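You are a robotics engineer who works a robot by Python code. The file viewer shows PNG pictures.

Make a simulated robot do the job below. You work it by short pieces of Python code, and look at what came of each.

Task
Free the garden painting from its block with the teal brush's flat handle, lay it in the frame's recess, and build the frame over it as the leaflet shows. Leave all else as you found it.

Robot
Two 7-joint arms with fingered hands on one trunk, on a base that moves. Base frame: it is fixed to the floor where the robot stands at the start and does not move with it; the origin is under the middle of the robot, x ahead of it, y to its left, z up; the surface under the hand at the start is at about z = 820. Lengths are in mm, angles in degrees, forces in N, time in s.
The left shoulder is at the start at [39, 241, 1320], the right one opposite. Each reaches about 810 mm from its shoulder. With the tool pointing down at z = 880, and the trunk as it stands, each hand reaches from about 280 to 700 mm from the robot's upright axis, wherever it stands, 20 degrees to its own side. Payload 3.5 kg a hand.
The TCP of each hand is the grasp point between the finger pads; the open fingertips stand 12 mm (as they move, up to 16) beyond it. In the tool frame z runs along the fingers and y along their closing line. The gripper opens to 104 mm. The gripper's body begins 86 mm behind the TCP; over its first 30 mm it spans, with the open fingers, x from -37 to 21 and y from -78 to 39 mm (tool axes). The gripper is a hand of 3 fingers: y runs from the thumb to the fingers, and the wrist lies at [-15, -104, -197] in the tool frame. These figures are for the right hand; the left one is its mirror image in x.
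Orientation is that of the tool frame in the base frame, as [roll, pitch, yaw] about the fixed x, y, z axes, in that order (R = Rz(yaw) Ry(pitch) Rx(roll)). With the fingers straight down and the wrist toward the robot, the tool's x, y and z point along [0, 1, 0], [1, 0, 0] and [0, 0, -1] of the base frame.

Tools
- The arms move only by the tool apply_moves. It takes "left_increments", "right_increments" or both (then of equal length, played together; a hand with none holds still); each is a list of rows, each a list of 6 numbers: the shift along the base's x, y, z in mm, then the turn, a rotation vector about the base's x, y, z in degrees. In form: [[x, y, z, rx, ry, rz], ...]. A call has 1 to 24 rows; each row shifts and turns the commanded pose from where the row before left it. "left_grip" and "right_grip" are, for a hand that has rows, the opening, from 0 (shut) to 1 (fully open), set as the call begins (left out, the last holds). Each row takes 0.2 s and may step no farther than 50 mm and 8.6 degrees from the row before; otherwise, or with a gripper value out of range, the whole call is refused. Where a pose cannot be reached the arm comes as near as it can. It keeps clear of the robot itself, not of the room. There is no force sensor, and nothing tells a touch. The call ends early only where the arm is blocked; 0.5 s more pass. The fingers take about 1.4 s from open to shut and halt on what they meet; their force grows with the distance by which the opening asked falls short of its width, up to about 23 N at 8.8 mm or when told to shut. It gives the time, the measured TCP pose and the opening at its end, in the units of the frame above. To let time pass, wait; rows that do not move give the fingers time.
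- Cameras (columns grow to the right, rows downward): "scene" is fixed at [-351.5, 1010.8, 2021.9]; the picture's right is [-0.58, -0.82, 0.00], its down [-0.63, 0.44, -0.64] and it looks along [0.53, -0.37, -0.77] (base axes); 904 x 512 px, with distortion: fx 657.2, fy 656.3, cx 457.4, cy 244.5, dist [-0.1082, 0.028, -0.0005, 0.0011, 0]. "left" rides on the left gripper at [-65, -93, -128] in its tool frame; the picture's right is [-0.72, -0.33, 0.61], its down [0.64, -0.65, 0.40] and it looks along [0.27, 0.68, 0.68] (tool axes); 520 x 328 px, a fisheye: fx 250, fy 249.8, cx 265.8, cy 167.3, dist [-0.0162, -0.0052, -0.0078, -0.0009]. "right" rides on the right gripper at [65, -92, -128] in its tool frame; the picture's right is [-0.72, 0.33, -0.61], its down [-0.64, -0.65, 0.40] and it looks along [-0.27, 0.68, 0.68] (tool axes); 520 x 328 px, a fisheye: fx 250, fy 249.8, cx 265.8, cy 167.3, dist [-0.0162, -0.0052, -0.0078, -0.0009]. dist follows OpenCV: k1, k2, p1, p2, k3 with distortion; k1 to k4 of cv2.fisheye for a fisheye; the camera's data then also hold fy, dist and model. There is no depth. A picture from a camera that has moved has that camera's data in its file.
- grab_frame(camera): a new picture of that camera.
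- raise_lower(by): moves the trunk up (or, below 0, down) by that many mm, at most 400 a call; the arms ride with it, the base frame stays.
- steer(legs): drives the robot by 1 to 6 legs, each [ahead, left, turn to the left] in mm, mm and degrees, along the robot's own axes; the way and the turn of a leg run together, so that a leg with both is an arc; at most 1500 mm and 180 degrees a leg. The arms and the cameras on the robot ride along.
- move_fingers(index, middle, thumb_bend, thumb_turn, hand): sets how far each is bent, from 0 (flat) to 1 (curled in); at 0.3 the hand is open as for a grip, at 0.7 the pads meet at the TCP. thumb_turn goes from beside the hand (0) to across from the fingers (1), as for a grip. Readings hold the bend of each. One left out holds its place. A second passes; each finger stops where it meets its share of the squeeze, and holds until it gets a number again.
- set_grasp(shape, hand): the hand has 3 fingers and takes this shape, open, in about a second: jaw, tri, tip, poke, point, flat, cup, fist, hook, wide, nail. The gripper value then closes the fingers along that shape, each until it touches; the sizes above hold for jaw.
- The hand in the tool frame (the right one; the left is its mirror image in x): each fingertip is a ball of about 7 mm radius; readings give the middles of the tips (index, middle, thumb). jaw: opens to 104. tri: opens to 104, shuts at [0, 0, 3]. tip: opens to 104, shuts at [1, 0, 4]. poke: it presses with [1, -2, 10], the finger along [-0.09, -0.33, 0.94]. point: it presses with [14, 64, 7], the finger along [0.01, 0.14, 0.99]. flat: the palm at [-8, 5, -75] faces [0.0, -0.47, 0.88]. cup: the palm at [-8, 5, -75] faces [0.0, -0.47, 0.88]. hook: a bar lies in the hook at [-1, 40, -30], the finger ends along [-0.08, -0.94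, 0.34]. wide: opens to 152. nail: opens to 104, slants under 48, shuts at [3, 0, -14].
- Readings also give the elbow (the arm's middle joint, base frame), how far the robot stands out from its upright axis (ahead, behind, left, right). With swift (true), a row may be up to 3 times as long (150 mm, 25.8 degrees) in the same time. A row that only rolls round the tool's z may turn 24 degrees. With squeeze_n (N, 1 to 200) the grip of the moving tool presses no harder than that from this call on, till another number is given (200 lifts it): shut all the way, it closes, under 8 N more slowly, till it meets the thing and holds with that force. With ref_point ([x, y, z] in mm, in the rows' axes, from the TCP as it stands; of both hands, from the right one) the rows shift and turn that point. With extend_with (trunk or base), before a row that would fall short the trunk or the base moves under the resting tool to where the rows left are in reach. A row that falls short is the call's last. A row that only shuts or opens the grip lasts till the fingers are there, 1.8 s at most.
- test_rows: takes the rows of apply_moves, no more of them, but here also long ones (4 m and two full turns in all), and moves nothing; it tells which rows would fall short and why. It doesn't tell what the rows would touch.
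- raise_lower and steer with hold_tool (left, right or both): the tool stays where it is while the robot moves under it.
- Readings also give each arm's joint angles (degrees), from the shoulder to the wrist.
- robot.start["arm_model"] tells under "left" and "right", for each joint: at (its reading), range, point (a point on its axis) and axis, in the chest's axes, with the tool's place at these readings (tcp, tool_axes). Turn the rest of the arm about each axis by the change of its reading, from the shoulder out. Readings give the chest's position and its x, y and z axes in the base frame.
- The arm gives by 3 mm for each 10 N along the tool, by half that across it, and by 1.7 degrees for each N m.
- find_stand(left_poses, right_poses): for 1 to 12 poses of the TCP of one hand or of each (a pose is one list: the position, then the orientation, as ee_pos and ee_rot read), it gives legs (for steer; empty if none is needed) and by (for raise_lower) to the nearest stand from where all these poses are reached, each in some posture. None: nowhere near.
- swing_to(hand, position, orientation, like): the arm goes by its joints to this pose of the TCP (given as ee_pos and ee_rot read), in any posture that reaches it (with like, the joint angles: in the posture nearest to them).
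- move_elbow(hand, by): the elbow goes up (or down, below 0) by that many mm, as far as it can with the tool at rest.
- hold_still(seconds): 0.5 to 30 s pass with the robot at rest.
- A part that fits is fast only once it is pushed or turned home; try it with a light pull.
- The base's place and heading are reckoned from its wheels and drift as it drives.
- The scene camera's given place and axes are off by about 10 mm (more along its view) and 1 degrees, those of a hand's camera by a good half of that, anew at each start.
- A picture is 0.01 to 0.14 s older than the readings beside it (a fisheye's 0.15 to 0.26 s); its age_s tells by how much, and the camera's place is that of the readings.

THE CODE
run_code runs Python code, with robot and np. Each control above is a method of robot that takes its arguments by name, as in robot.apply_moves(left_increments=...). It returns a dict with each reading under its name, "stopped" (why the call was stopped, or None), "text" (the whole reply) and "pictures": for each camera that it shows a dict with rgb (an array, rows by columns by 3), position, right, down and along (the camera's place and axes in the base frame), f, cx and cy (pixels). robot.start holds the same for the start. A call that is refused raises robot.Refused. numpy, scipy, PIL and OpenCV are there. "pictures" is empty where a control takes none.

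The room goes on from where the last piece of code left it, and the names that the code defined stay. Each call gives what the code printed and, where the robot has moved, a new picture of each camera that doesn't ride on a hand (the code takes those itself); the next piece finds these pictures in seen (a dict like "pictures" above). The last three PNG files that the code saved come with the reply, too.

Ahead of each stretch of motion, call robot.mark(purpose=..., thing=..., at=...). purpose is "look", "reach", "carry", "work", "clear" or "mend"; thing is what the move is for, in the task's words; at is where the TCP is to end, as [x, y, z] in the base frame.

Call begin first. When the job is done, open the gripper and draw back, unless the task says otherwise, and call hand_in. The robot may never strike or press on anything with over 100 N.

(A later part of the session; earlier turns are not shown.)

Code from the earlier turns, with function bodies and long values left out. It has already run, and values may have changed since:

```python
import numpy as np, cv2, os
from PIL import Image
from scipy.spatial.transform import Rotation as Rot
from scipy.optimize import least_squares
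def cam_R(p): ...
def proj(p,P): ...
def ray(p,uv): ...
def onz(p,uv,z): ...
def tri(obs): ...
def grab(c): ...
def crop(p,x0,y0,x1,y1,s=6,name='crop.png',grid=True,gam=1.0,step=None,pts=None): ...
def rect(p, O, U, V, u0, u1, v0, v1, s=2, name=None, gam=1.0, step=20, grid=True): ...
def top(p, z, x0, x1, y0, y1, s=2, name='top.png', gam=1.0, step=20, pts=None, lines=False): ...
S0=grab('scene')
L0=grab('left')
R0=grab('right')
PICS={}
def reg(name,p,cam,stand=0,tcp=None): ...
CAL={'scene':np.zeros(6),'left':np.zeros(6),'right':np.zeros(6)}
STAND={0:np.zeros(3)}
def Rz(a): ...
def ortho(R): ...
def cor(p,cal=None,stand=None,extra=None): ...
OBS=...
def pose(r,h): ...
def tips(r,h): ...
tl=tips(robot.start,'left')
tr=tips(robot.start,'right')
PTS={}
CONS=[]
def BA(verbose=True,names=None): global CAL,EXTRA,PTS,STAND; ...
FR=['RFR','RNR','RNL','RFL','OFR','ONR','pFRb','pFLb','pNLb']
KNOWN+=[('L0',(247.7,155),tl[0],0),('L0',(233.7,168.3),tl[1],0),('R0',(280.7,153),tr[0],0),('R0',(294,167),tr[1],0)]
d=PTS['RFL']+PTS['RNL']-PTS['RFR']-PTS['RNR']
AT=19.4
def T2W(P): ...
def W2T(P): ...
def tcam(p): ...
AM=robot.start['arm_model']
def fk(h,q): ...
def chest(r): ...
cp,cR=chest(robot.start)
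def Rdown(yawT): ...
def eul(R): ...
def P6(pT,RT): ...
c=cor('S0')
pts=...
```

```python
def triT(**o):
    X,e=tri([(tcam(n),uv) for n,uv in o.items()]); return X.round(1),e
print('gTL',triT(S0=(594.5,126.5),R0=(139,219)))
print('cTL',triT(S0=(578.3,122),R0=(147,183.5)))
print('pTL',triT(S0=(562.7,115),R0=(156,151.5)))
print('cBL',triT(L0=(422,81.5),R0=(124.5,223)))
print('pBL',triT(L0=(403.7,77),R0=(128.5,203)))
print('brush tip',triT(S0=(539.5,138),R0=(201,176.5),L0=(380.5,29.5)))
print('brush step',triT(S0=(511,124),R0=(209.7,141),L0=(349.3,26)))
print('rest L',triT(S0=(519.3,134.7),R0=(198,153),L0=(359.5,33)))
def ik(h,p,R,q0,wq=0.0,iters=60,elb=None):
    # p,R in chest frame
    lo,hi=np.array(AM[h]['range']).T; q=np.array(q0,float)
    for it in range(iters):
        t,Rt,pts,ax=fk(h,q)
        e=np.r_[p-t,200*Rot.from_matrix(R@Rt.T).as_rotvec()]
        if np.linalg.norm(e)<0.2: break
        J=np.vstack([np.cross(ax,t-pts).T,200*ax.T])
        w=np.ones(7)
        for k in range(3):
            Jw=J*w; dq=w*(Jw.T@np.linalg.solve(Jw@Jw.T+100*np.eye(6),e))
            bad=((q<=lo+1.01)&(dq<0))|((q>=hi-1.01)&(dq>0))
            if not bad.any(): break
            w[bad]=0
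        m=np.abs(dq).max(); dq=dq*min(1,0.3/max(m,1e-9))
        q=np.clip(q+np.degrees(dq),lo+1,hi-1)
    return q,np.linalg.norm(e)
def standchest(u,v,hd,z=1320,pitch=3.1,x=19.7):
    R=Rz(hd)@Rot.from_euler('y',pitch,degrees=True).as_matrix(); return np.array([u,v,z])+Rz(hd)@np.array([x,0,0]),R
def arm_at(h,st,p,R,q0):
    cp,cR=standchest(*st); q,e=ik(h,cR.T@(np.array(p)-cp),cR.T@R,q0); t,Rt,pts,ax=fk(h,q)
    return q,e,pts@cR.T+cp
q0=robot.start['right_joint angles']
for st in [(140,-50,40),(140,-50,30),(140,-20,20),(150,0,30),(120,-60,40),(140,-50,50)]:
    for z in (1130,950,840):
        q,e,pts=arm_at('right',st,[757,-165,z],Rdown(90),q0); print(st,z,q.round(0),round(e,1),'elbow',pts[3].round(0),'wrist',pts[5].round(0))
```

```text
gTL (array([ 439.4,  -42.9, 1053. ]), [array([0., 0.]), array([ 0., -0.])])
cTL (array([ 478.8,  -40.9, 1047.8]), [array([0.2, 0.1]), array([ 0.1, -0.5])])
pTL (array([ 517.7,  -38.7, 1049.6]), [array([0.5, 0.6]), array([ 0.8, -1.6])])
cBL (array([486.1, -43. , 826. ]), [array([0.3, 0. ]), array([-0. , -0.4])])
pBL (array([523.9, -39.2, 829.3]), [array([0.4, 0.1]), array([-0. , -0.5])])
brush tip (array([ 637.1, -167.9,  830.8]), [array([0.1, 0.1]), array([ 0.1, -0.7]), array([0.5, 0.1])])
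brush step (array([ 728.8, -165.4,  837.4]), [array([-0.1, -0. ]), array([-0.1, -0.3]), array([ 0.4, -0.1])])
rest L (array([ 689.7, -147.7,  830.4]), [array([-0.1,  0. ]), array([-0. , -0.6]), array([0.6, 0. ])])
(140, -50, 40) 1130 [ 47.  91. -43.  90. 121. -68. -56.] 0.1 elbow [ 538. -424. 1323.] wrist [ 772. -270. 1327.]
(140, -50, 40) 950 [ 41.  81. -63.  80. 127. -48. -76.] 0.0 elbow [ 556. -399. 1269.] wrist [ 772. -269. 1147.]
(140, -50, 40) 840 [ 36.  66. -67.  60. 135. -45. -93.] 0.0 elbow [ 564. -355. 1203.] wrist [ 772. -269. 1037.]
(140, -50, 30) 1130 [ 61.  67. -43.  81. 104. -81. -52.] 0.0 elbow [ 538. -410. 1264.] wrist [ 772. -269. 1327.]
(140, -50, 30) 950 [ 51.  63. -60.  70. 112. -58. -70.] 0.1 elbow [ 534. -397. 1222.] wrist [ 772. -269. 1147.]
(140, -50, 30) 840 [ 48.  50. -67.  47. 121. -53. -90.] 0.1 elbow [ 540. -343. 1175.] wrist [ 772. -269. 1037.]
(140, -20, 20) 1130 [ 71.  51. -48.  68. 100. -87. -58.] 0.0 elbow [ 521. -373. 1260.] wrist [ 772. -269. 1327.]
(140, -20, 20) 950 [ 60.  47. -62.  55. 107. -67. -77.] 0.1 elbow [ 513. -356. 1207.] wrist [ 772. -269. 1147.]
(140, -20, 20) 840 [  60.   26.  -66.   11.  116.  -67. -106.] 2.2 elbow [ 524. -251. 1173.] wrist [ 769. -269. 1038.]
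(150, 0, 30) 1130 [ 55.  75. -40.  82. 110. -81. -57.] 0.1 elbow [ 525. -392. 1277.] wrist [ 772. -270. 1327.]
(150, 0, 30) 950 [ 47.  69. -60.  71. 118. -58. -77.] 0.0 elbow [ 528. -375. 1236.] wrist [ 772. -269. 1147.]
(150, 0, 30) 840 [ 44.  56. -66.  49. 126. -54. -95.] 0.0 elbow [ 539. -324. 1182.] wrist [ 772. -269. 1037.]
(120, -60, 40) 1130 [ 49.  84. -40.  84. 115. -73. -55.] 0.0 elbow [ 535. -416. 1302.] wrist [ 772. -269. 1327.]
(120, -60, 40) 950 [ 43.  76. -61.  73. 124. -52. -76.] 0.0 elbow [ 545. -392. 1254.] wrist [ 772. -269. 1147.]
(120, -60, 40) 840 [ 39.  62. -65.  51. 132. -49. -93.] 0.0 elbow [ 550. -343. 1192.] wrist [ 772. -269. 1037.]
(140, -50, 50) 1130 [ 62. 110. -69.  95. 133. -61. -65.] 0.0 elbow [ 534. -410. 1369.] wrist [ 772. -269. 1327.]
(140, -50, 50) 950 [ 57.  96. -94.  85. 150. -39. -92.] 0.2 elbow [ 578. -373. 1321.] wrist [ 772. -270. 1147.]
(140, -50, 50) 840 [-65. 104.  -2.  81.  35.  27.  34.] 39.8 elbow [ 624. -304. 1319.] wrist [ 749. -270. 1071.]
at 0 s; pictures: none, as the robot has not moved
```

```python
from scipy.spatial.transform import Slerp
ST={'r':robot.start,'stand':0}
LOG=[]
def O2T(p,s=None):
    s=STAND[ST['stand'] if s is None else s]; return W2T(np.array(p,float)@Rz(s[2]).T+np.array([s[0],s[1],0]))
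def T2O(p,s=None):
    s=STAND[ST['stand'] if s is None else s]; return (T2W(p)-np.array([s[0],s[1],0]))@Rz(s[2])
def RTO(s=None):
    s=STAND[ST['stand'] if s is None else s]; return Rz(AT-s[2])   # table -> odom rotation
def cur(h,r=None):
    p,R=pose(r or ST['r'],h); return O2T(p),RTO().T@R
def tipsT(h,r=None): return O2T(tips(r or ST['r'],h))
def baseT(r=None):
    b=(r or ST['r'])['robot x, y, heading']; return np.r_[O2T([b[0],b[1],0])[:2],b[2]+STAND[ST['stand']][2]-AT]
def upd(r,show=('left','right')):
    ST['r']=r; LOG.append(r if not r.get('pictures') else {k:v for k,v in r.items() if k!='pictures'})
    if r.get('stopped'): print('STOPPED:',r['stopped'])
    for h in show:
        p,R=cur(h); print(h,'t',r['time'],p.round(1),'z',R[:,2].round(3),'y',R[:,1].round(3),'w',r[h+'_grip_width'],'elb',O2T(r[h+'_elbow']).round(0),'q',np.round(r[h+'_joint angles']).astype(int).tolist())
    return r
def mark(purpose,thing,atT): robot.mark(purpose=purpose,thing=thing,at=[float(x) for x in np.round(T2O(atT),1)])
def snap(cam,name):
    p=grab(cam); return reg(name,p,cam,ST['stand'],tcp=pose(ST['r'],cam) if cam!='scene' else None)
def leg_to(u,v,hd,twist=True):
    b=baseT(); d=Rz(-b[2])@np.array([u-b[0],v-b[1],0]); th=hd-b[2]
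    if twist and abs(th)>1e-3:
        a=np.radians(th)/2; d=Rz(-th/2)@d*(a/np.sin(a))
    return [round(float(d[0]),1),round(float(d[1]),1),round(float(th),1)]
def newstand():
    k=max(STAND)+1; STAND[k]=STAND[ST['stand']].copy(); ST['stand']=k; return k
print(baseT())
leg=leg_to(125,-35,35); print(leg)
mark('reach','teal brush',[757,-165,838])
r=robot.steer(legs=[leg]); newstand(); upd(r); print(r['text']); print(baseT())
snap('left','L1');snap('right','R1');snap('scene','S1')
Image.fromarray(np.vstack([PICS['L1']['rgb'],PICS['R1']['rgb']])).resize((1040,1312),Image.LANCZOS).save('a.png')
```

```text
[  1.37251279   4.49957872 -19.4       ]
[121.6, -58.1, 54.4]
left t 3.1 [ 133.   456.9 1069.7] z [ 0.  0. -1.] y [0.8 0.6 0. ] w 103.8 elb [-202.  321. 1162.] q [-33, 50, 42, 144, 55, -80, 22]
right t 3.1 [ 458.2  266.4 1159.6] z [ 0.  0. -1.] y [0.8 0.6 0. ] w 103.5 elb [ 526.  -20. 1246.] q [76, 2, -66, 102, 36, -112, 76]
time: 3.1
left_ee_pos: [-26.3, 475.1, 1069.7]
left_ee_rot: [180.0, 0.0, 146.3]
left_grip_width: 103.8
left_shape: jaw
left_bend: [0.3, 0.3, 0.3, 0.97]
left_fingertips: [[-6.1, 58.2, 3.3], [11.0, 58.8, 4.4], [0.2, -58.8, 2.0]]
left_joint angles: [-32.6, 50.3, 42.0, 143.5, 55.3, -79.7, 21.7]
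left_elbow: [-297.0, 235.8, 1162.5]
right_ee_pos: [343.7, 403.5, 1159.6]
right_ee_rot: [180.0, 0.0, 146.3]
right_grip_width: 103.5
right_shape: jaw
right_bend: [0.3, 0.3, 0.3, 0.97]
right_fingertips: [[6.0, 57.7, 2.4], [-10.7, 59.1, 4.1], [0.4, -58.6, 2.0]]
right_joint angles: [76.2, 2.3, -66.1, 101.9, 36.5, -111.8, 76.3]
right_elbow: [502.4, 155.9, 1246.2]
trunk travel left (down, up): [-415.0, 339.0]
robot x, y, heading: [132.1, 6.1, 56.5]
stands out: [527.0, 240.0, 559.0, 305.0]
chest position: [140.5, 21.0, 1321.4]
chest axes: [[0.5544, 0.8305, -0.0544], [-0.8317, 0.5552, 0.0002], [0.0304, 0.0452, 0.9985]]
[126.62589602 -38.12482731  37.1       ]
at 3 s; pictures: scene, a.png
```

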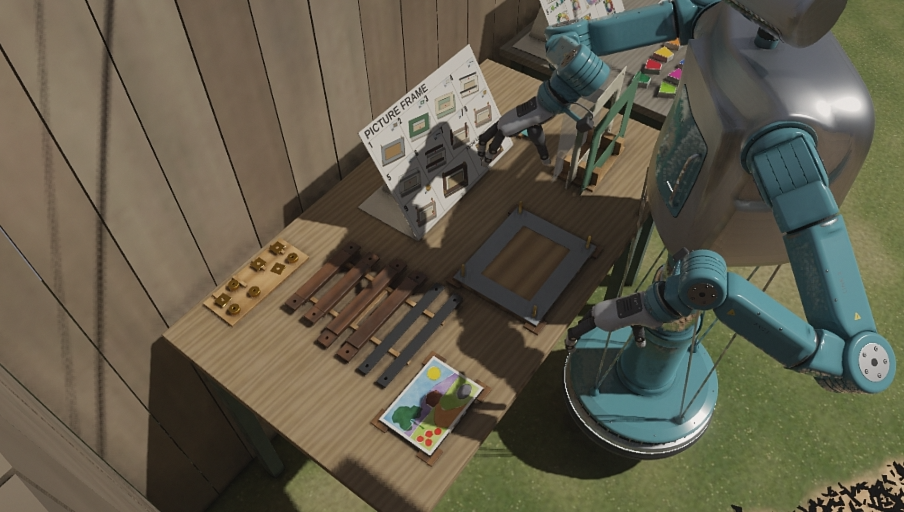

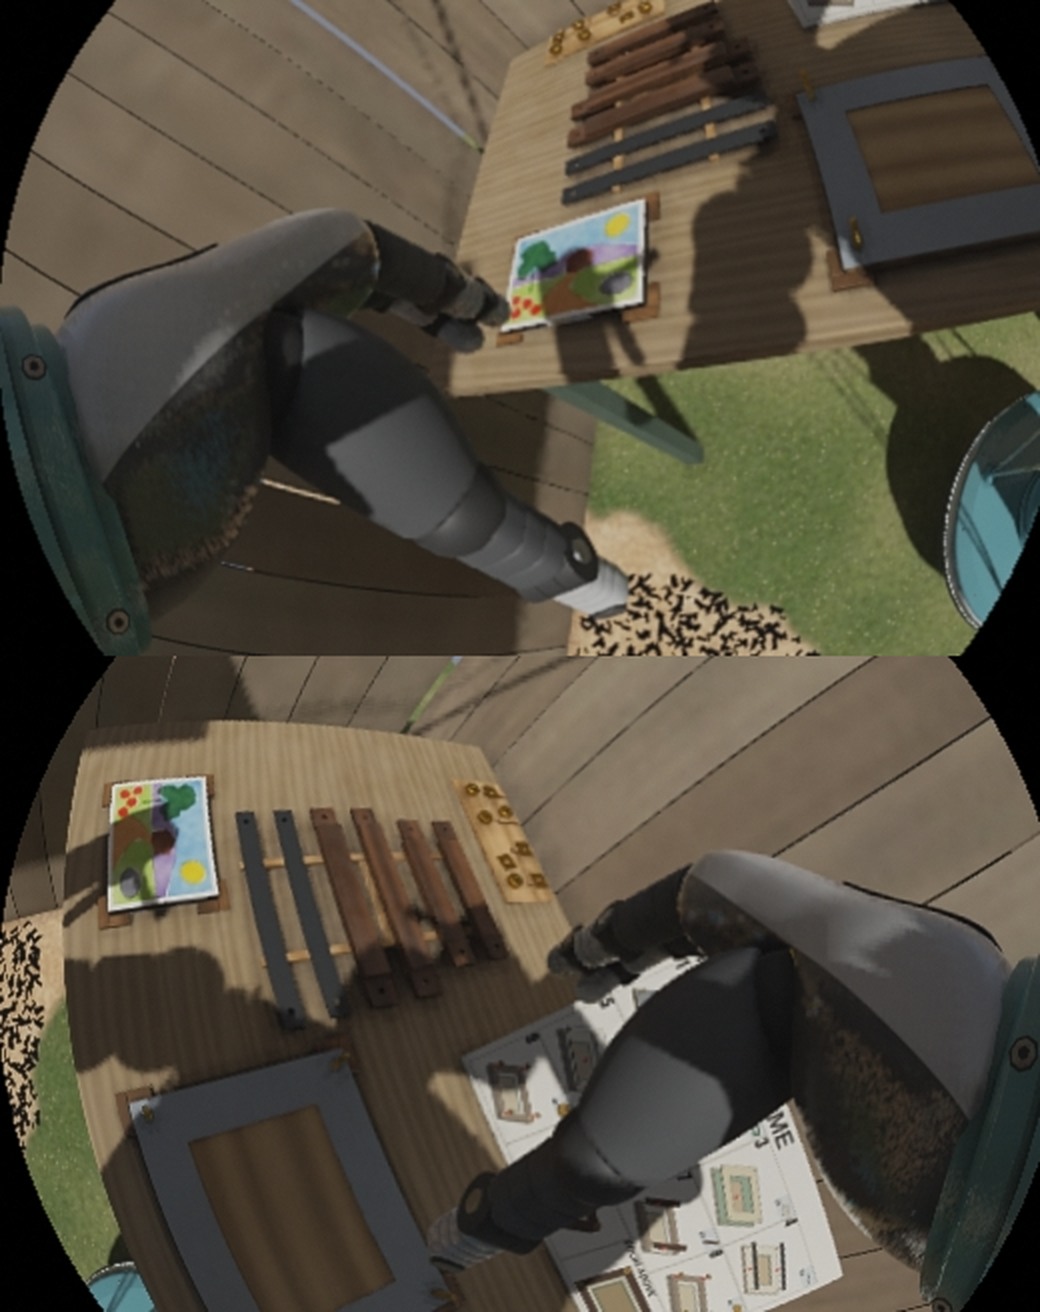

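```python
crop(PICS['L1'],240,90,340,185,s=12,name='a.png',gam=0.7)
crop(PICS['R1'],40,50,130,145,s=12,name='b.png',gam=0.7)
crop(PICS['S1'],440,190,620,345,s=7,name='c.png',gam=0.6)
```

```text
at 3 s; pictures: a.png, b.png, c.png
```

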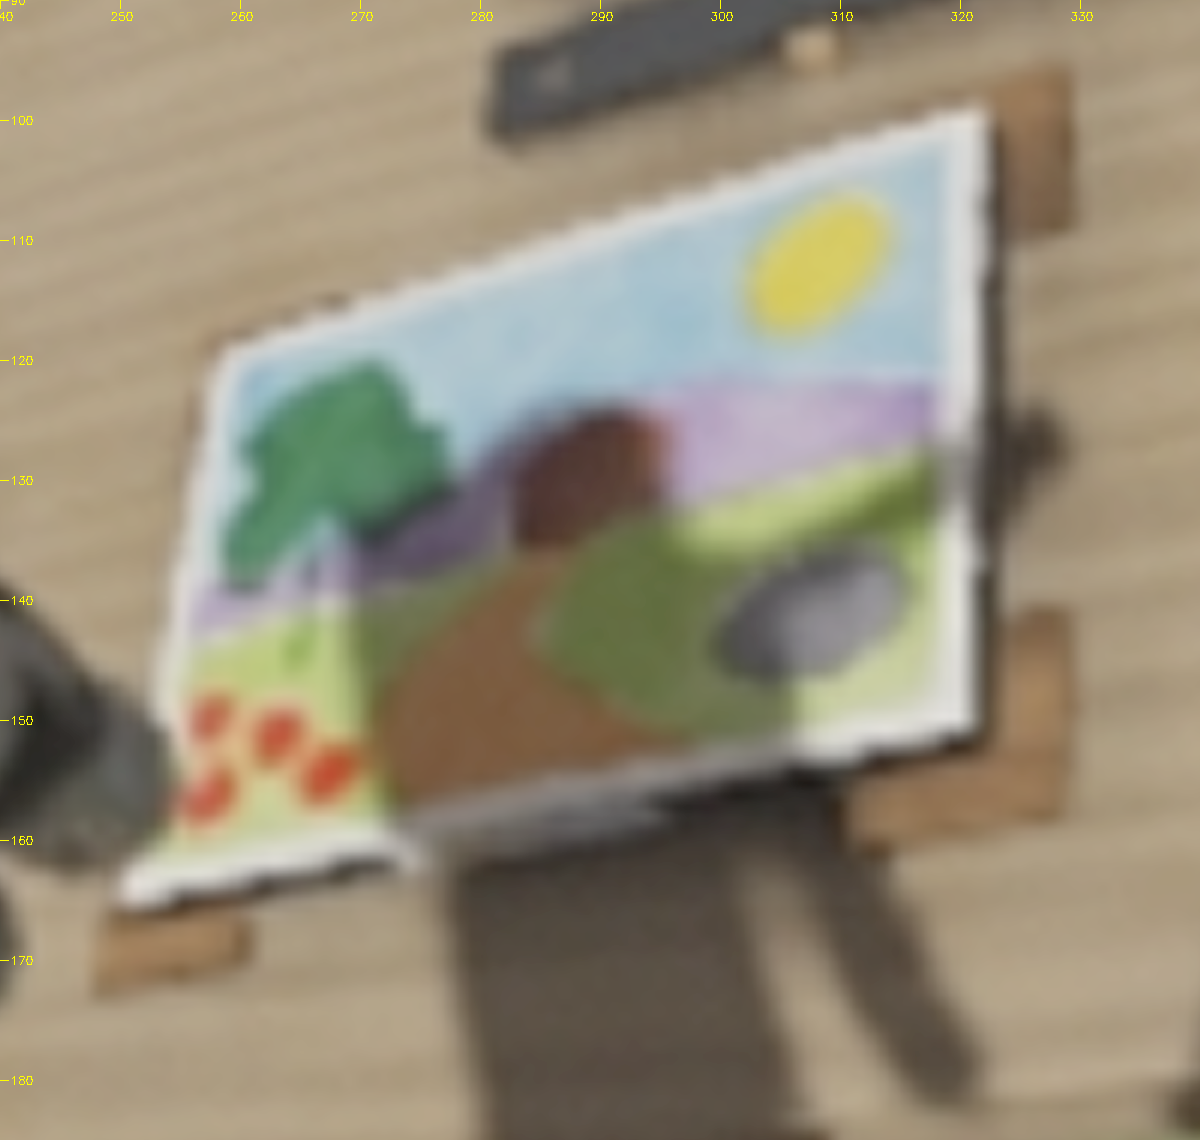

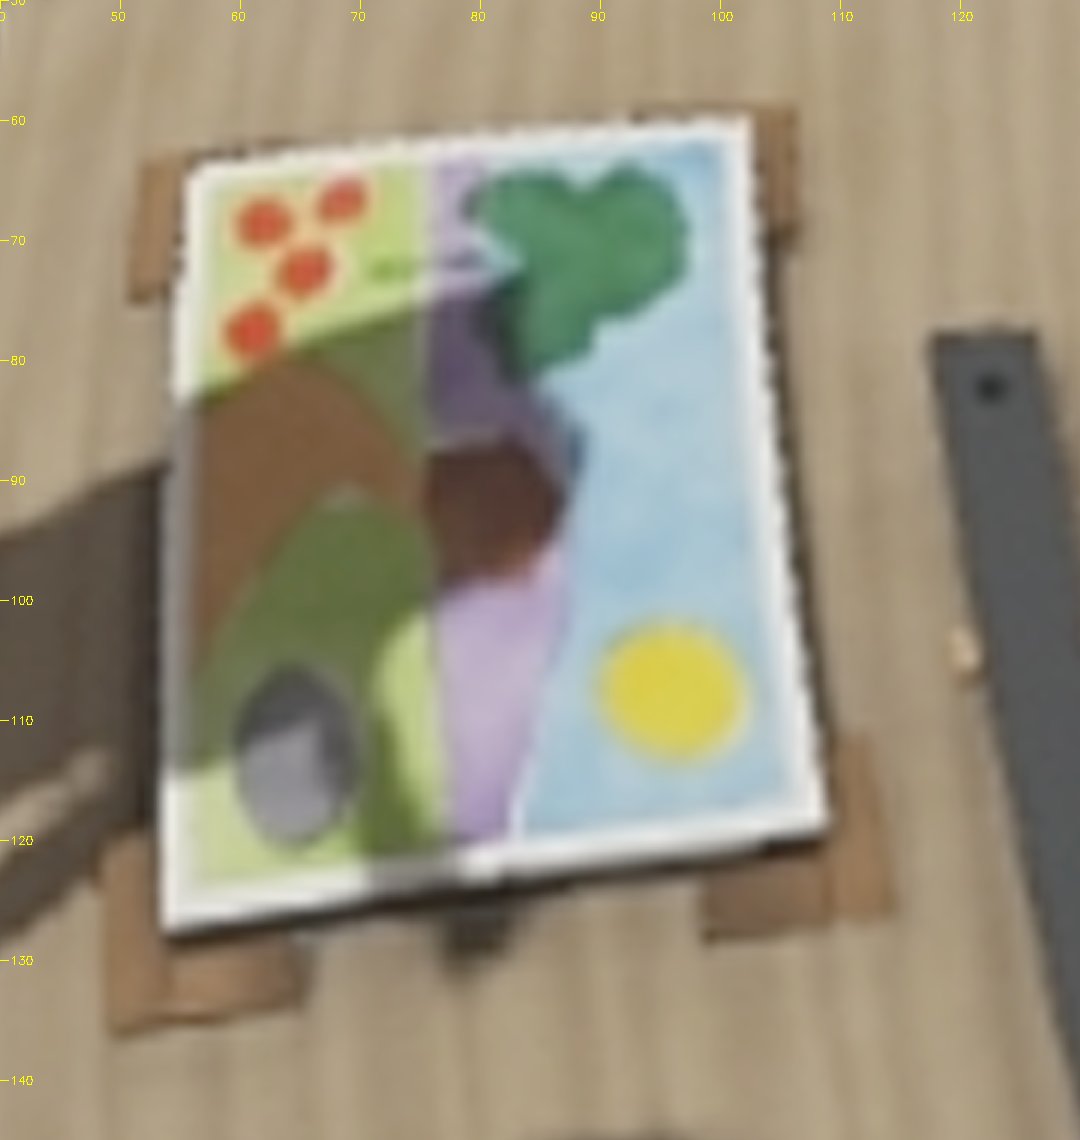

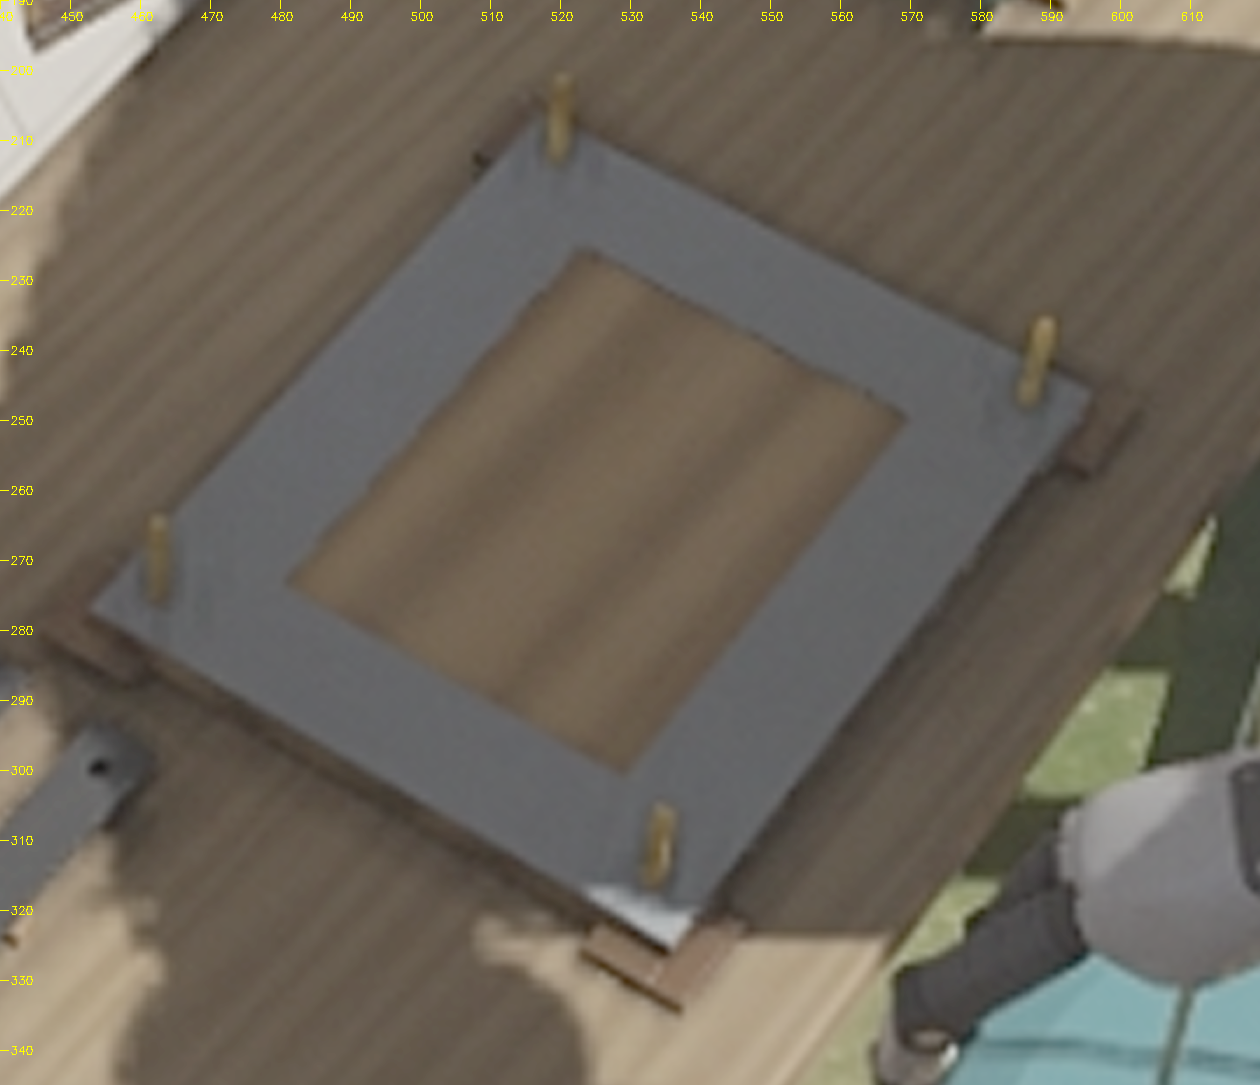

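```python
from scipy.ndimage import map_coordinates, gaussian_filter1d
def chan(p,mode):
    a=p['rgb'].astype(float)
    if mode=='lum': return a.mean(2)
    if mode=='log': return 60*np.log(a.mean(2)+8)
    if mode=='blue': return a[...,2]
    if mode=='rb': return 100*np.log((a[...,0]+6)/(a[...,2]+6))
    if mode=='gr': return 100*np.log((a[...,1]+6)/(a[...,0]+6))
    return mode(a)
def edge_pts(c,A,B,inside,mode='lum',pol=0,w=4,n=40,t0=0.08,t1=0.92,thr=2.0):
    A=np.array(A,float);B=np.array(B,float); I=chan(c,mode)
    t=np.linspace(t0,t1,n); P=A+(B-A)*t[:,None]; q=proj(c,P); q2=proj(c,P+(B-A)*1e-3); tg=q2-q; tg/=np.linalg.norm(tg,axis=1)[:,None]
    nr=np.c_[-tg[:,1],tg[:,0]]; qi=proj(c,P+(np.array(inside)-P)*0.02); sg=np.sign(((qi-q)*nr).sum(1)); nr*=sg[:,None]
    s=np.arange(-w-1.5,w+1.51,0.1); out=[]
    for k in range(n):
        if not(3<q[k,0]<I.shape[1]-4 and 3<q[k,1]<I.shape[0]-4): continue
        pr=0
        for o in(-1,0,1):
            xy=q[k]+o*tg[k]+s[:,None]*nr[k]; pr=pr+map_coordinates(I,[xy[:,1],xy[:,0]],order=3,prefilter=False,mode='nearest')/3
        g=gaussian_filter1d(pr,3,order=1)*10
        g=np.abs(g) if pol==0 else g*pol   # pol=+1: brighter inside
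        g[np.abs(s)>w]=0; j=np.argmax(g)
        if g[j]>thr and abs(s[j])<w-0.15: out.append(q[k]+s[j]*nr[k])
    return np.array(out).reshape(-1,2)
def fitline(c,E,tol=0.45):
    D=ray(c,E); f=c['f']; best=None; rng=np.random.default_rng(0)
    for i in range(200):
        a,b=rng.choice(len(D),2,replace=False); n=np.cross(D[a],D[b]); n/=np.linalg.norm(n)+1e-12
        inl=np.abs(D@n)*f<tol
        if best is None or inl.sum()>best.sum(): best=inl
    for i in range(3):
        n=np.linalg.svd(D[best])[2][-1]; best=np.abs(D@n)*f<tol*1.3
    return n,best,np.std(D[best]@n)*f
def fitquad(name,Q,mode='lum',pol=0,w=4,minn=10,thr=2.0,ret=False,tr=None):
    c=tcam(name) if isinstance(name,str) else name; Q=np.array(Q,float); ce=Q.mean(0); N=[];info=[];EE=[]
    for i in range(4):
        kw={} if not tr or tr[i] is None else dict(t0=tr[i][0],t1=tr[i][1])
        E=edge_pts(c,Q[i],Q[(i+1)%4],ce,mode,pol,w,thr=thr,**kw)
        if len(E)<minn: N.append(None);info.append(None);continue
        n,inl,rms=fitline(c,E); N.append(n if inl.sum()>=minn else None); info.append((int(inl.sum()),round(rms,2))); EE.append(E[inl])
    out=[]
    for i in range(4):
        a,b=N[i-1],N[i]
        if a is None or b is None: out.append(None); continue
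        d=np.cross(a,b); d*=np.sign(d@(Q[i]-c['position'])); out.append(proj(c,c['position']+100*d/np.linalg.norm(d))[0])
    print(name if isinstance(name,str) else '',info,[None if o is None else (o-proj(c,Q[i])[0]).round(1).tolist() for i,o in enumerate(out)])
    return (out,np.vstack(EE),N) if ret else out
def PT(k): return W2T(PTS[k])
REC=['RNR','RNL','RFL','RFR']; PAI=['aNR','aNL','aFL','aFR']
def addobs(name,keys,uvs):
    for k,uv in zip(keys,uvs):
        if uv is not None: OBS.setdefault(k,{})[name]=tuple(uv)
OBS['aNR']={'S0':(483.3,387.5),'L1':(321.6,151.2),'R1':(53.4,127.7)}
OBS['aNL']={'S0':(430,455.5),'L1':(249.6,166),'R1':(55.6,63.8)}
OBS['aFL']={'S0':(377.7,419),'L1':(258.2,118.8),'R1':(102.6,59.7)}
OBS['aFR']={'S0':(433,355.3),'L1':(322.4,98.3),'R1':(109,118.8)}
for n in('S1','L0','L1','R1'):
    addobs(n,REC,fitquad(n,[PT(k) for k in REC],'rb',1,w=5))
for k in REC: OBS[k].pop('S0',None)
sol=BA()
for k in PTS: print(k,PT(k).round(1))
```

```text
S1 [(40, np.float64(0.07)), (40, np.float64(0.09)), (40, np.float64(0.11)), (40, np.float64(0.14))] [[-0.1, 0.3], [-0.1, 0.3], [-0.1, 0.2], [0.1, 0.2]]
L0 [(40, np.float64(0.09)), (40, np.float64(0.12)), (40, np.float64(0.14)), (40, np.float64(0.13))] [[-0.2, -0.0], [0.0, 0.2], [-0.5, 0.2], [-0.2, -0.0]]
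L1 [None, None, (36, np.float64(0.12)), None] [None, None, None, None]
R1 [None, None, None, None] [None, None, None, None]
cost 17.500465964950898 180 105
scene [-3.2   1.53 14.2   0.08  0.57  0.21]
left [ 3.32  0.47  7.41  0.52 -0.33 -0.45]
right [-2.34  0.36  5.    0.53  0.21 -0.01]
stand 1 [ 7.99  0.18 -1.68]
lfBL [682.5 309.  825.5]
lfBR [ 684.9 -107.7  827.8]
lfTR [ 832.9 -107.3 1086.5]
RFR [503.2 129.2 833.2]
RNR [374.2 129.4 833.1]
RNL [374.4 308.8 833.1]
RFL [503.5 308.6 833.3]
OFR [547.3  83.4 833.2]
ONR [329.   84.2 833. ]
pFRb [532.4 100.2 833.2]
pFRt [532.3 100.2 873.2]
pFLb [532.9 337.2 833.3]
pFLt [532.9 337.  871.7]
pNLb [345.3 338.3 833.1]
tabFR [ 971.7 -405.9  824.5]
gBL [448.1 -46.5 823.7]
aNR [336.9 539.2 830.4]
aNL [336.1 714.9 832.6]
aFL [463.  715.5 832.7]
aFR [462.4 539.7 832.6]
at 3 s; pictures: none, as the robot has not moved
```

```python
for n in('L1','R1'):
    addobs(n,REC,fitquad(n,[PT(k) for k in REC],'rb',1,w=4))
for n in('S1','L1','R1'):
    addobs(n,PAI,fitquad(n,[PT(k) for k in PAI],'blue',1,w=2.5))
for k in PAI: OBS[k].pop('S0',None)
def rectcons(ks,zs=0.3):
    def f(D):
        a,b,c,d=[D[k] for k in ks]
        return np.r_[(a-b+c-d)[:2]/0.2,(a-b)@(c-b)/150/0.2,(b[2]-a[2])/zs,(c[2]-a[2])/zs,(d[2]-a[2])/zs]
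    return f
CONS.append(rectcons(PAI)); CONS.append(rectcons(REC))
OBS['pNLb']['S1']=(533.2,316.2); OBS['pNRb']={'S1':(586.7,247),'L0':(464.3,179.5)}
OBS['lfBL']['R1']=(231,201)
sol=BA()
for k in PTS: print(k,PT(k).round(1))
print(baseT())
crop(PICS['R1'],50,180,260,328,s=6,name='a.png',gam=0.6,pts=proj(tcam('R1'),[PT(k) for k in PTS]))
crop(PICS['L1'],380,0,520,160,s=6,name='b.png',gam=0.6,pts=proj(tcam('L1'),[PT(k) for k in PTS]))
```

```text
L1 [(39, np.float64(0.06)), (40, np.float64(0.08)), (40, np.float64(0.09)), (33, np.float64(0.17))] [[-1.2, -1.2], [-0.8, -0.9], [-1.1, -0.1], [-1.2, -0.5]]
R1 [(35, np.float64(0.07)), (40, np.float64(0.09)), (40, np.float64(0.1)), (17, np.float64(0.07))] [[0.7, 0.2], [0.7, 0.8], [0.6, 0.4], [1.1, 0.5]]
S1 [(32, np.float64(0.09)), (40, np.float64(0.06)), (40, np.float64(0.06)), (40, np.float64(0.11))] [[-0.4, -0.1], [-0.5, -0.4], [0.7, -0.1], [0.1, 0.2]]
L1 [(30, np.float64(0.16)), (29, np.float64(0.14)), (40, np.float64(0.09)), (40, np.float64(0.14))] [[-1.2, -0.5], [-0.6, 0.0], [-0.4, 0.4], [-0.3, -0.2]]
R1 [(38, np.float64(0.14)), (40, np.float64(0.1)), (40, np.float64(0.07)), (40, np.float64(0.1))] [[0.3, -0.1], [0.6, 0.3], [-0.2, 0.5], [0.2, 0.5]]
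cost 21.48049006919552 216 108
scene [-3.75  0.56 14.13  0.11  0.54  0.2 ]
left [ 3.33  1.04  7.34  0.38 -0.39 -0.5 ]
right [-2.02  0.05  6.16  0.55  0.28 -0.02]
stand 1 [ 5.89  0.44 -1.78]
lfBL [683.2 308.2 825.2]
lfBR [ 684.3 -107.8  828.3]
lfTR [ 833.  -107.8 1085.9]
RFR [503.3 129.1 833.1]
RNR [374.3 129.4 833.1]
RNL [374.6 308.6 833.1]
RFL [503.6 308.4 833.1]
OFR [547.4  82.9 833.1]
ONR [329.   84.2 832.9]
pFRb [532.5  99.8 833.1]
pFRt [532.4  99.8 873. ]
pFLb [533.2 336.9 833.2]
pFLt [533.1 336.7 871.7]
pNLb [345.6 338.1 833.1]
tabFR [ 971.  -405.5  824.2]
gBL [448.1 -46.7 823.6]
aNR [337.  539.7 832.4]
aNL [337.3 714.9 832.5]
aFL [462.4 714.7 832.5]
aFR [462.2 539.4 832.5]
pNRb [344.2 103.1 837.2]
[131.07643701 -43.58982566  35.31645767]
at 3 s; pictures: a.png, b.png
```

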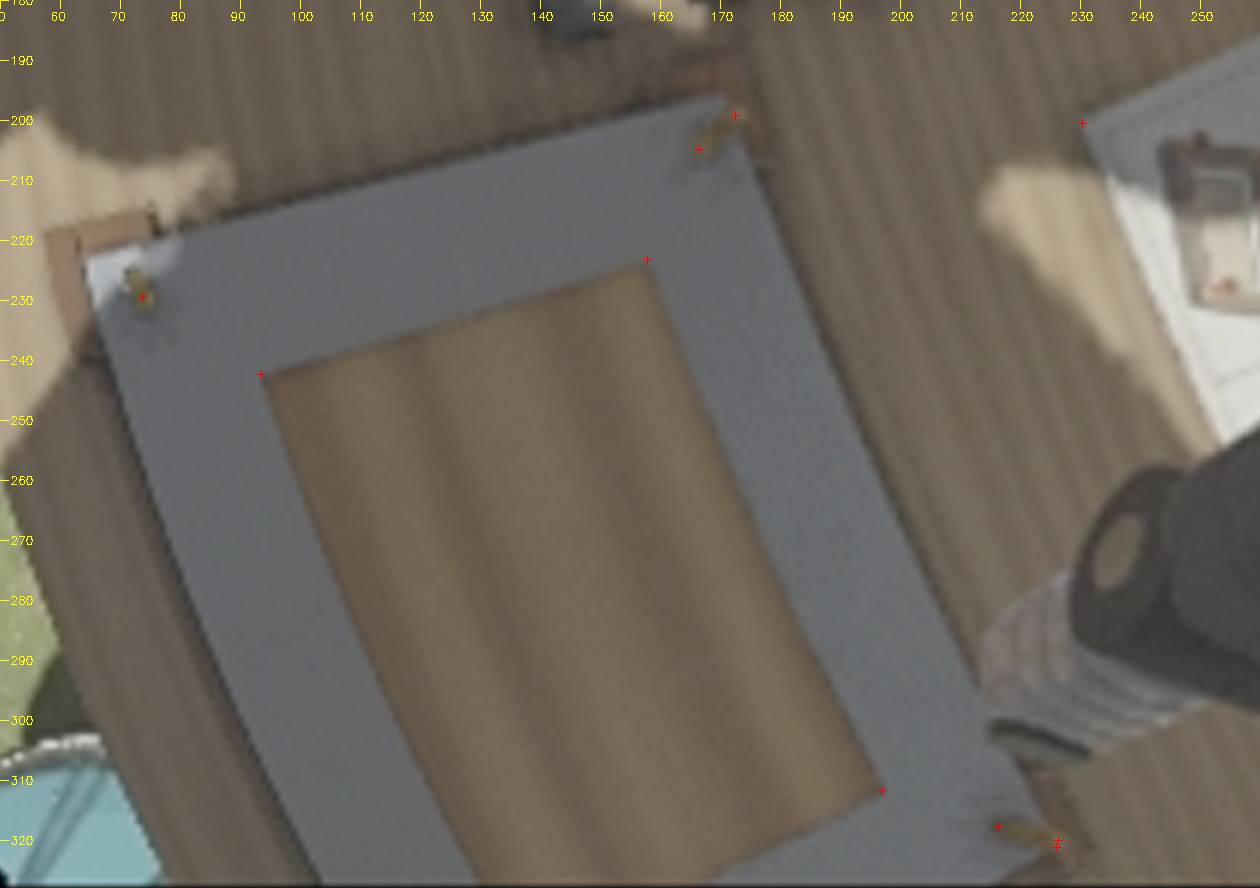

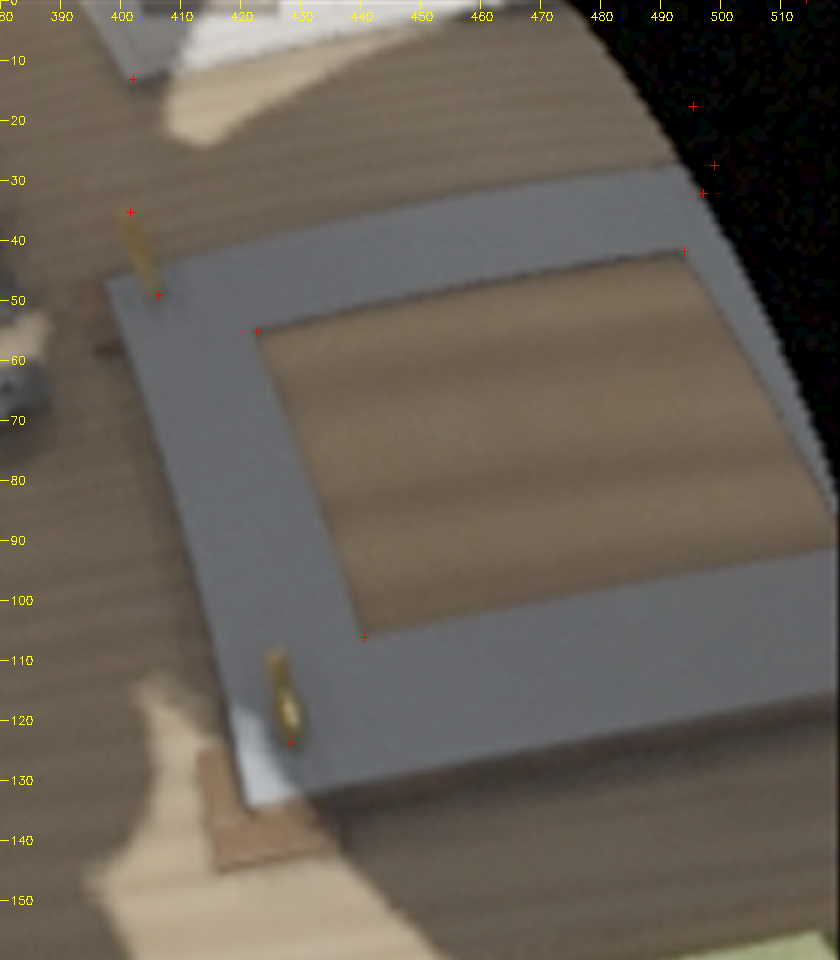

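```python
CMD={}
def getcmd(h):
    p,R=pose(ST['r'],h)
    if h in CMD and CMD[h][2]==ST['stand']: return CMD[h][0].copy(),CMD[h][1].copy()
    return p,R
def curcmd(h):
    p,R=getcmd(h); return O2T(p),RTO().T@R
def densify(W,rad):
    # W list of (p,R); round the corners by quadratic blends in the waypoint index
    P=np.array([w[0] for w in W],float); Rs=Rot.from_matrix(np.array([w[1] for w in W])); n=len(W)-1
    sl=Slerp(np.arange(n+1),Rs)
    L=np.array([max(np.linalg.norm(P[i+1]-P[i]),np.degrees((Rs[i+1]*Rs[i].inv()).magnitude())*3,1e-6) for i in range(n)])
    at=lambda t:np.array([np.interp(t,np.arange(n+1),P[:,k]) for k in range(3)]).T
    pos=[];ts=[]; last=0.
    rads=rad if hasattr(rad,'__len__') else [rad]*(n-1)
    for i in range(1,n+1):
        r=min(rads[i-1],0.49*L[i-1],0.49*L[i]) if i<n else 0
        a=i-r/L[i-1]; t=np.linspace(last,a,60); pos.append(at(t)); ts.append(t)
        if i<n and r>0:
            b=i+r/L[i]; s=np.linspace(0,1,40)[:,None]
            pos.append((1-s)**2*at(np.array([a]))+2*s*(1-s)*P[i]+s**2*at(np.array([b]))); ts.append(((1-s)**2*a+2*s*(1-s)*i+s**2*b)[:,0]); last=b
        else: last=a
    return np.vstack(pos),np.clip(np.concatenate(ts),0,n),sl
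def plan(W,v=42,w=7.5,rad=60,ease=True,n=None,vend=None):
    pos,ts,sl=densify(W,rad); Rs=sl(ts)
    dp=np.linalg.norm(np.diff(pos,axis=0),axis=1); dr=np.degrees((Rs[1:]*Rs[:-1].inv()).magnitude())
    vv=np.full(len(dp),float(v))
    if vend is not None:
        rem=np.cumsum(dp[::-1])[::-1]; vv=np.minimum(vv,np.maximum(vend,vend+0.45*(rem-vend*1.5)))
    c=np.r_[0,np.cumsum(np.maximum(dp/vv,dr/w)+1e-9)]; T=c[-1]
    N=n or max(1,int(np.ceil(T+(1.0 if ease and T>1.5 else 0))))
    sp=np.ones(N)
    if ease and N>=3: sp[0]=0.5; sp[-1]=0.5
    s=np.cumsum(sp)/sp.sum()*T
    return [(np.array([np.interp(x,c,pos[:,k]) for k in range(3)]),sl(np.interp(x,c,ts)).as_matrix()) for x in s]
def torows(h,poses):
    p,R=getcmd(h); rows=[]
    for pT,RT in poses:
        p2=T2O(pT); R2=RTO()@RT
        rows.append([float(x) for x in np.r_[p2-p,np.degrees(Rot.from_matrix(R2@R.T).as_rotvec())].round(3)]); p,R=p2,R2
    return rows,(p,R)
def test(h,W,**kw):
    ps=plan([curcmd(h)]+[(np.array(a,float),b) for a,b in W],**kw); rows,_=torows(h,ps)
    if len(rows)>24:
        k=int(np.ceil(len(ps)/24)); ps=ps[::-1][::k][::-1]; rows,_=torows(h,ps)
    r=robot.test_rows(**{h+'_increments':rows}); print(len(rows),'rows:',r['text']); return r
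def run(h,poses,grip=None,show=True,**kw):
    while poses:
        k=len(poses) if len(poses)<=24 else int(np.ceil(len(poses)/np.ceil(len(poses)/24)))
        rows,end=torows(h,poses[:k]); a={h+'_increments':rows}
        if grip is not None: a[h+'_grip']=float(grip)
        r=robot.apply_moves(**a,**kw); ST['r']=r; CMD[h]=(end[0],end[1],ST['stand']); poses=poses[k:]; grip=None
        p,R=pose(r,h); e=p-end[0]; er=np.degrees(Rot.from_matrix(R@end[1].T).as_rotvec())
        if r.get('stopped') or np.linalg.norm(e)>8:
            upd(r,(h,)); print('!! err',e.round(1),er.round(1),r['text'][:400]); CMD.pop(h,None) if r.get('stopped') else None; return r
    upd(r,(h,) if show else ()); 
    if show: print('   err',(RTO().T@e).round(1),(RTO().T@er).round(2))
    return r
def go(h,W,grip=None,kw={},**pk):
    return run(h,plan([curcmd(h)]+[(np.array(a,float),b) for a,b in W],**pk),grip,**kw)
def view(name,s=2,fn='a.png',gam=0.8,pts=None):
    p=PICS[name]; return crop(p,0,0,p['rgb'].shape[1]-1,p['rgb'].shape[0]-1,s=s,name=fn,gam=gam,pts=None if pts is None else proj(tcam(name),pts))
W=[([620,0,1160],Rdown(68)),([735,-200,1130],Rdown(90)),([757,-200,970],Rdown(90))]
test('right',W)
test('right',W+[([757,-180,880],Rdown(90)),([757,-165,836],Rdown(90))])
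```

```text
17 rows: every row is in reach
right fingertips at the last pose, as now bent (base frame): [[745.0, 138.0, 966.0], [761.0, 146.0, 965.0], [793.0, 31.0, 967.0]]
21 rows: every row is in reach
right fingertips at the last pose, as now bent (base frame): [[733.0, 171.0, 832.0], [748.0, 178.0, 831.0], [780.0, 64.0, 833.0]]
at 3 s; pictures: scene
```

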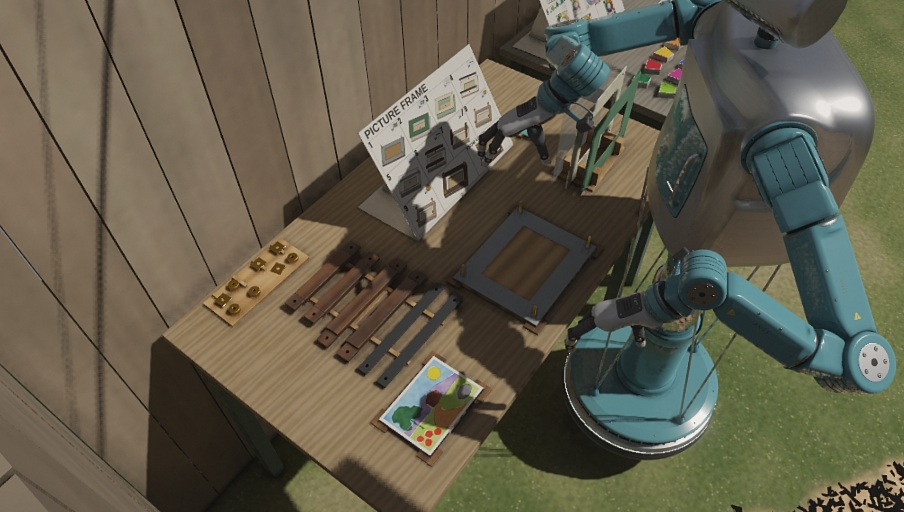

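```python
mark('reach','teal brush',[757,-165,838])
go('right',W,grip=0.45)
snap('right','R2'); view('R2',pts=[[637,-168,831],[729,-165.4,837.4],PT('lfBR')])
```

```text
right t 6.9 [ 755.2 -200.5  970.1] z [-0.  0. -1.] y [-0.  1.  0.] w 46.5 elb [ 523. -409. 1251.] q [43, 75, -55, 72, 121, -59, -77]
   err [-1.8 -0.5  0.1] [0.   0.   0.02]
at 7 s; pictures: scene, a.png
```

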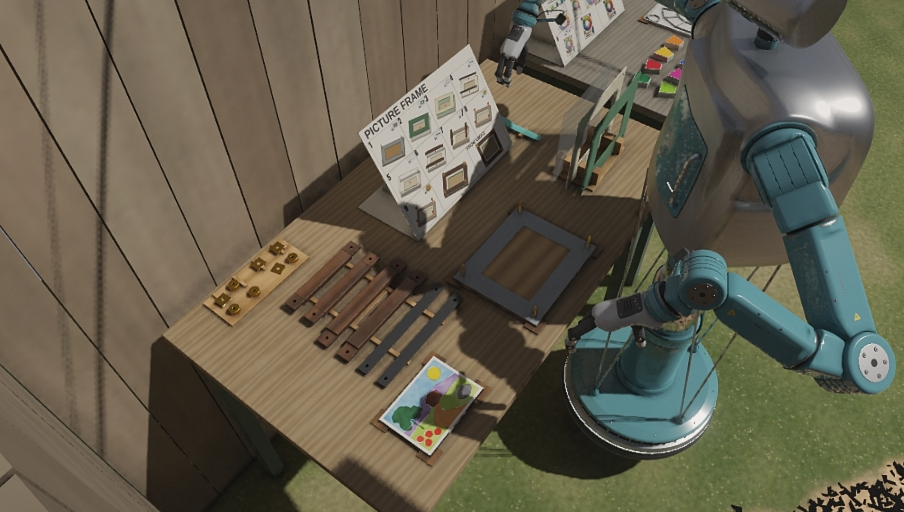

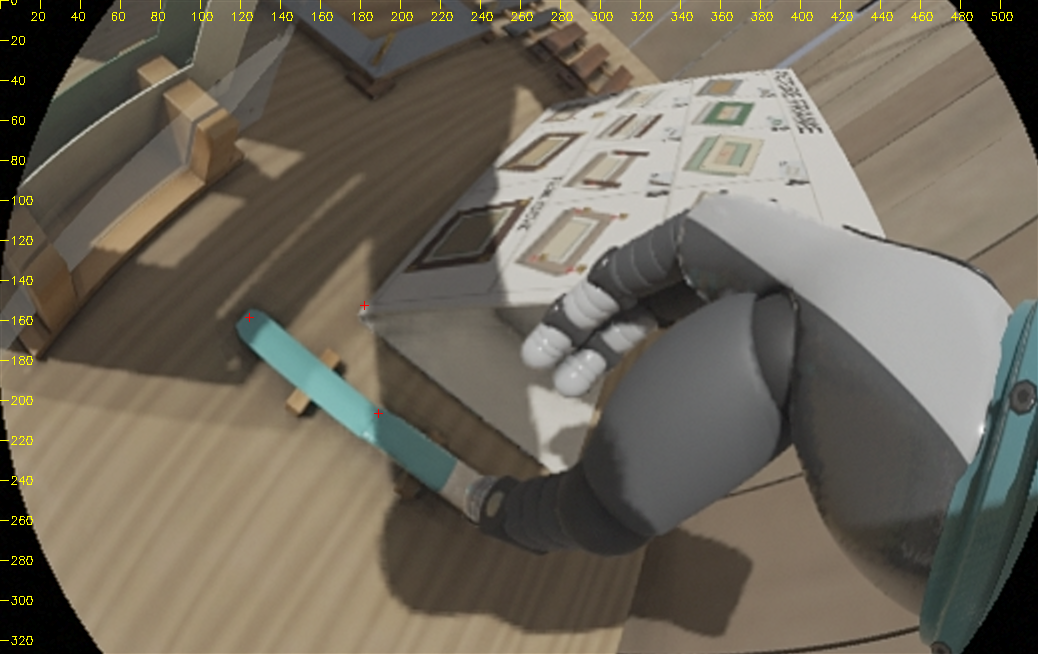

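```python
crop(PICS['R2'],105,140,265,275,s=8,name='a.png',gam=0.7)
crop(PICS['R2'],0,0,260,190,s=5,name='b.png',gam=0.7,pts=proj(tcam('R2'),[PT(k) for k in PTS]))
top(tcam('R2'),831,600,870,-240,-90,s=4,name='c.png',step=10,gam=0.7)
```

```text
at 7 s; pictures: a.png, b.png, c.png
```

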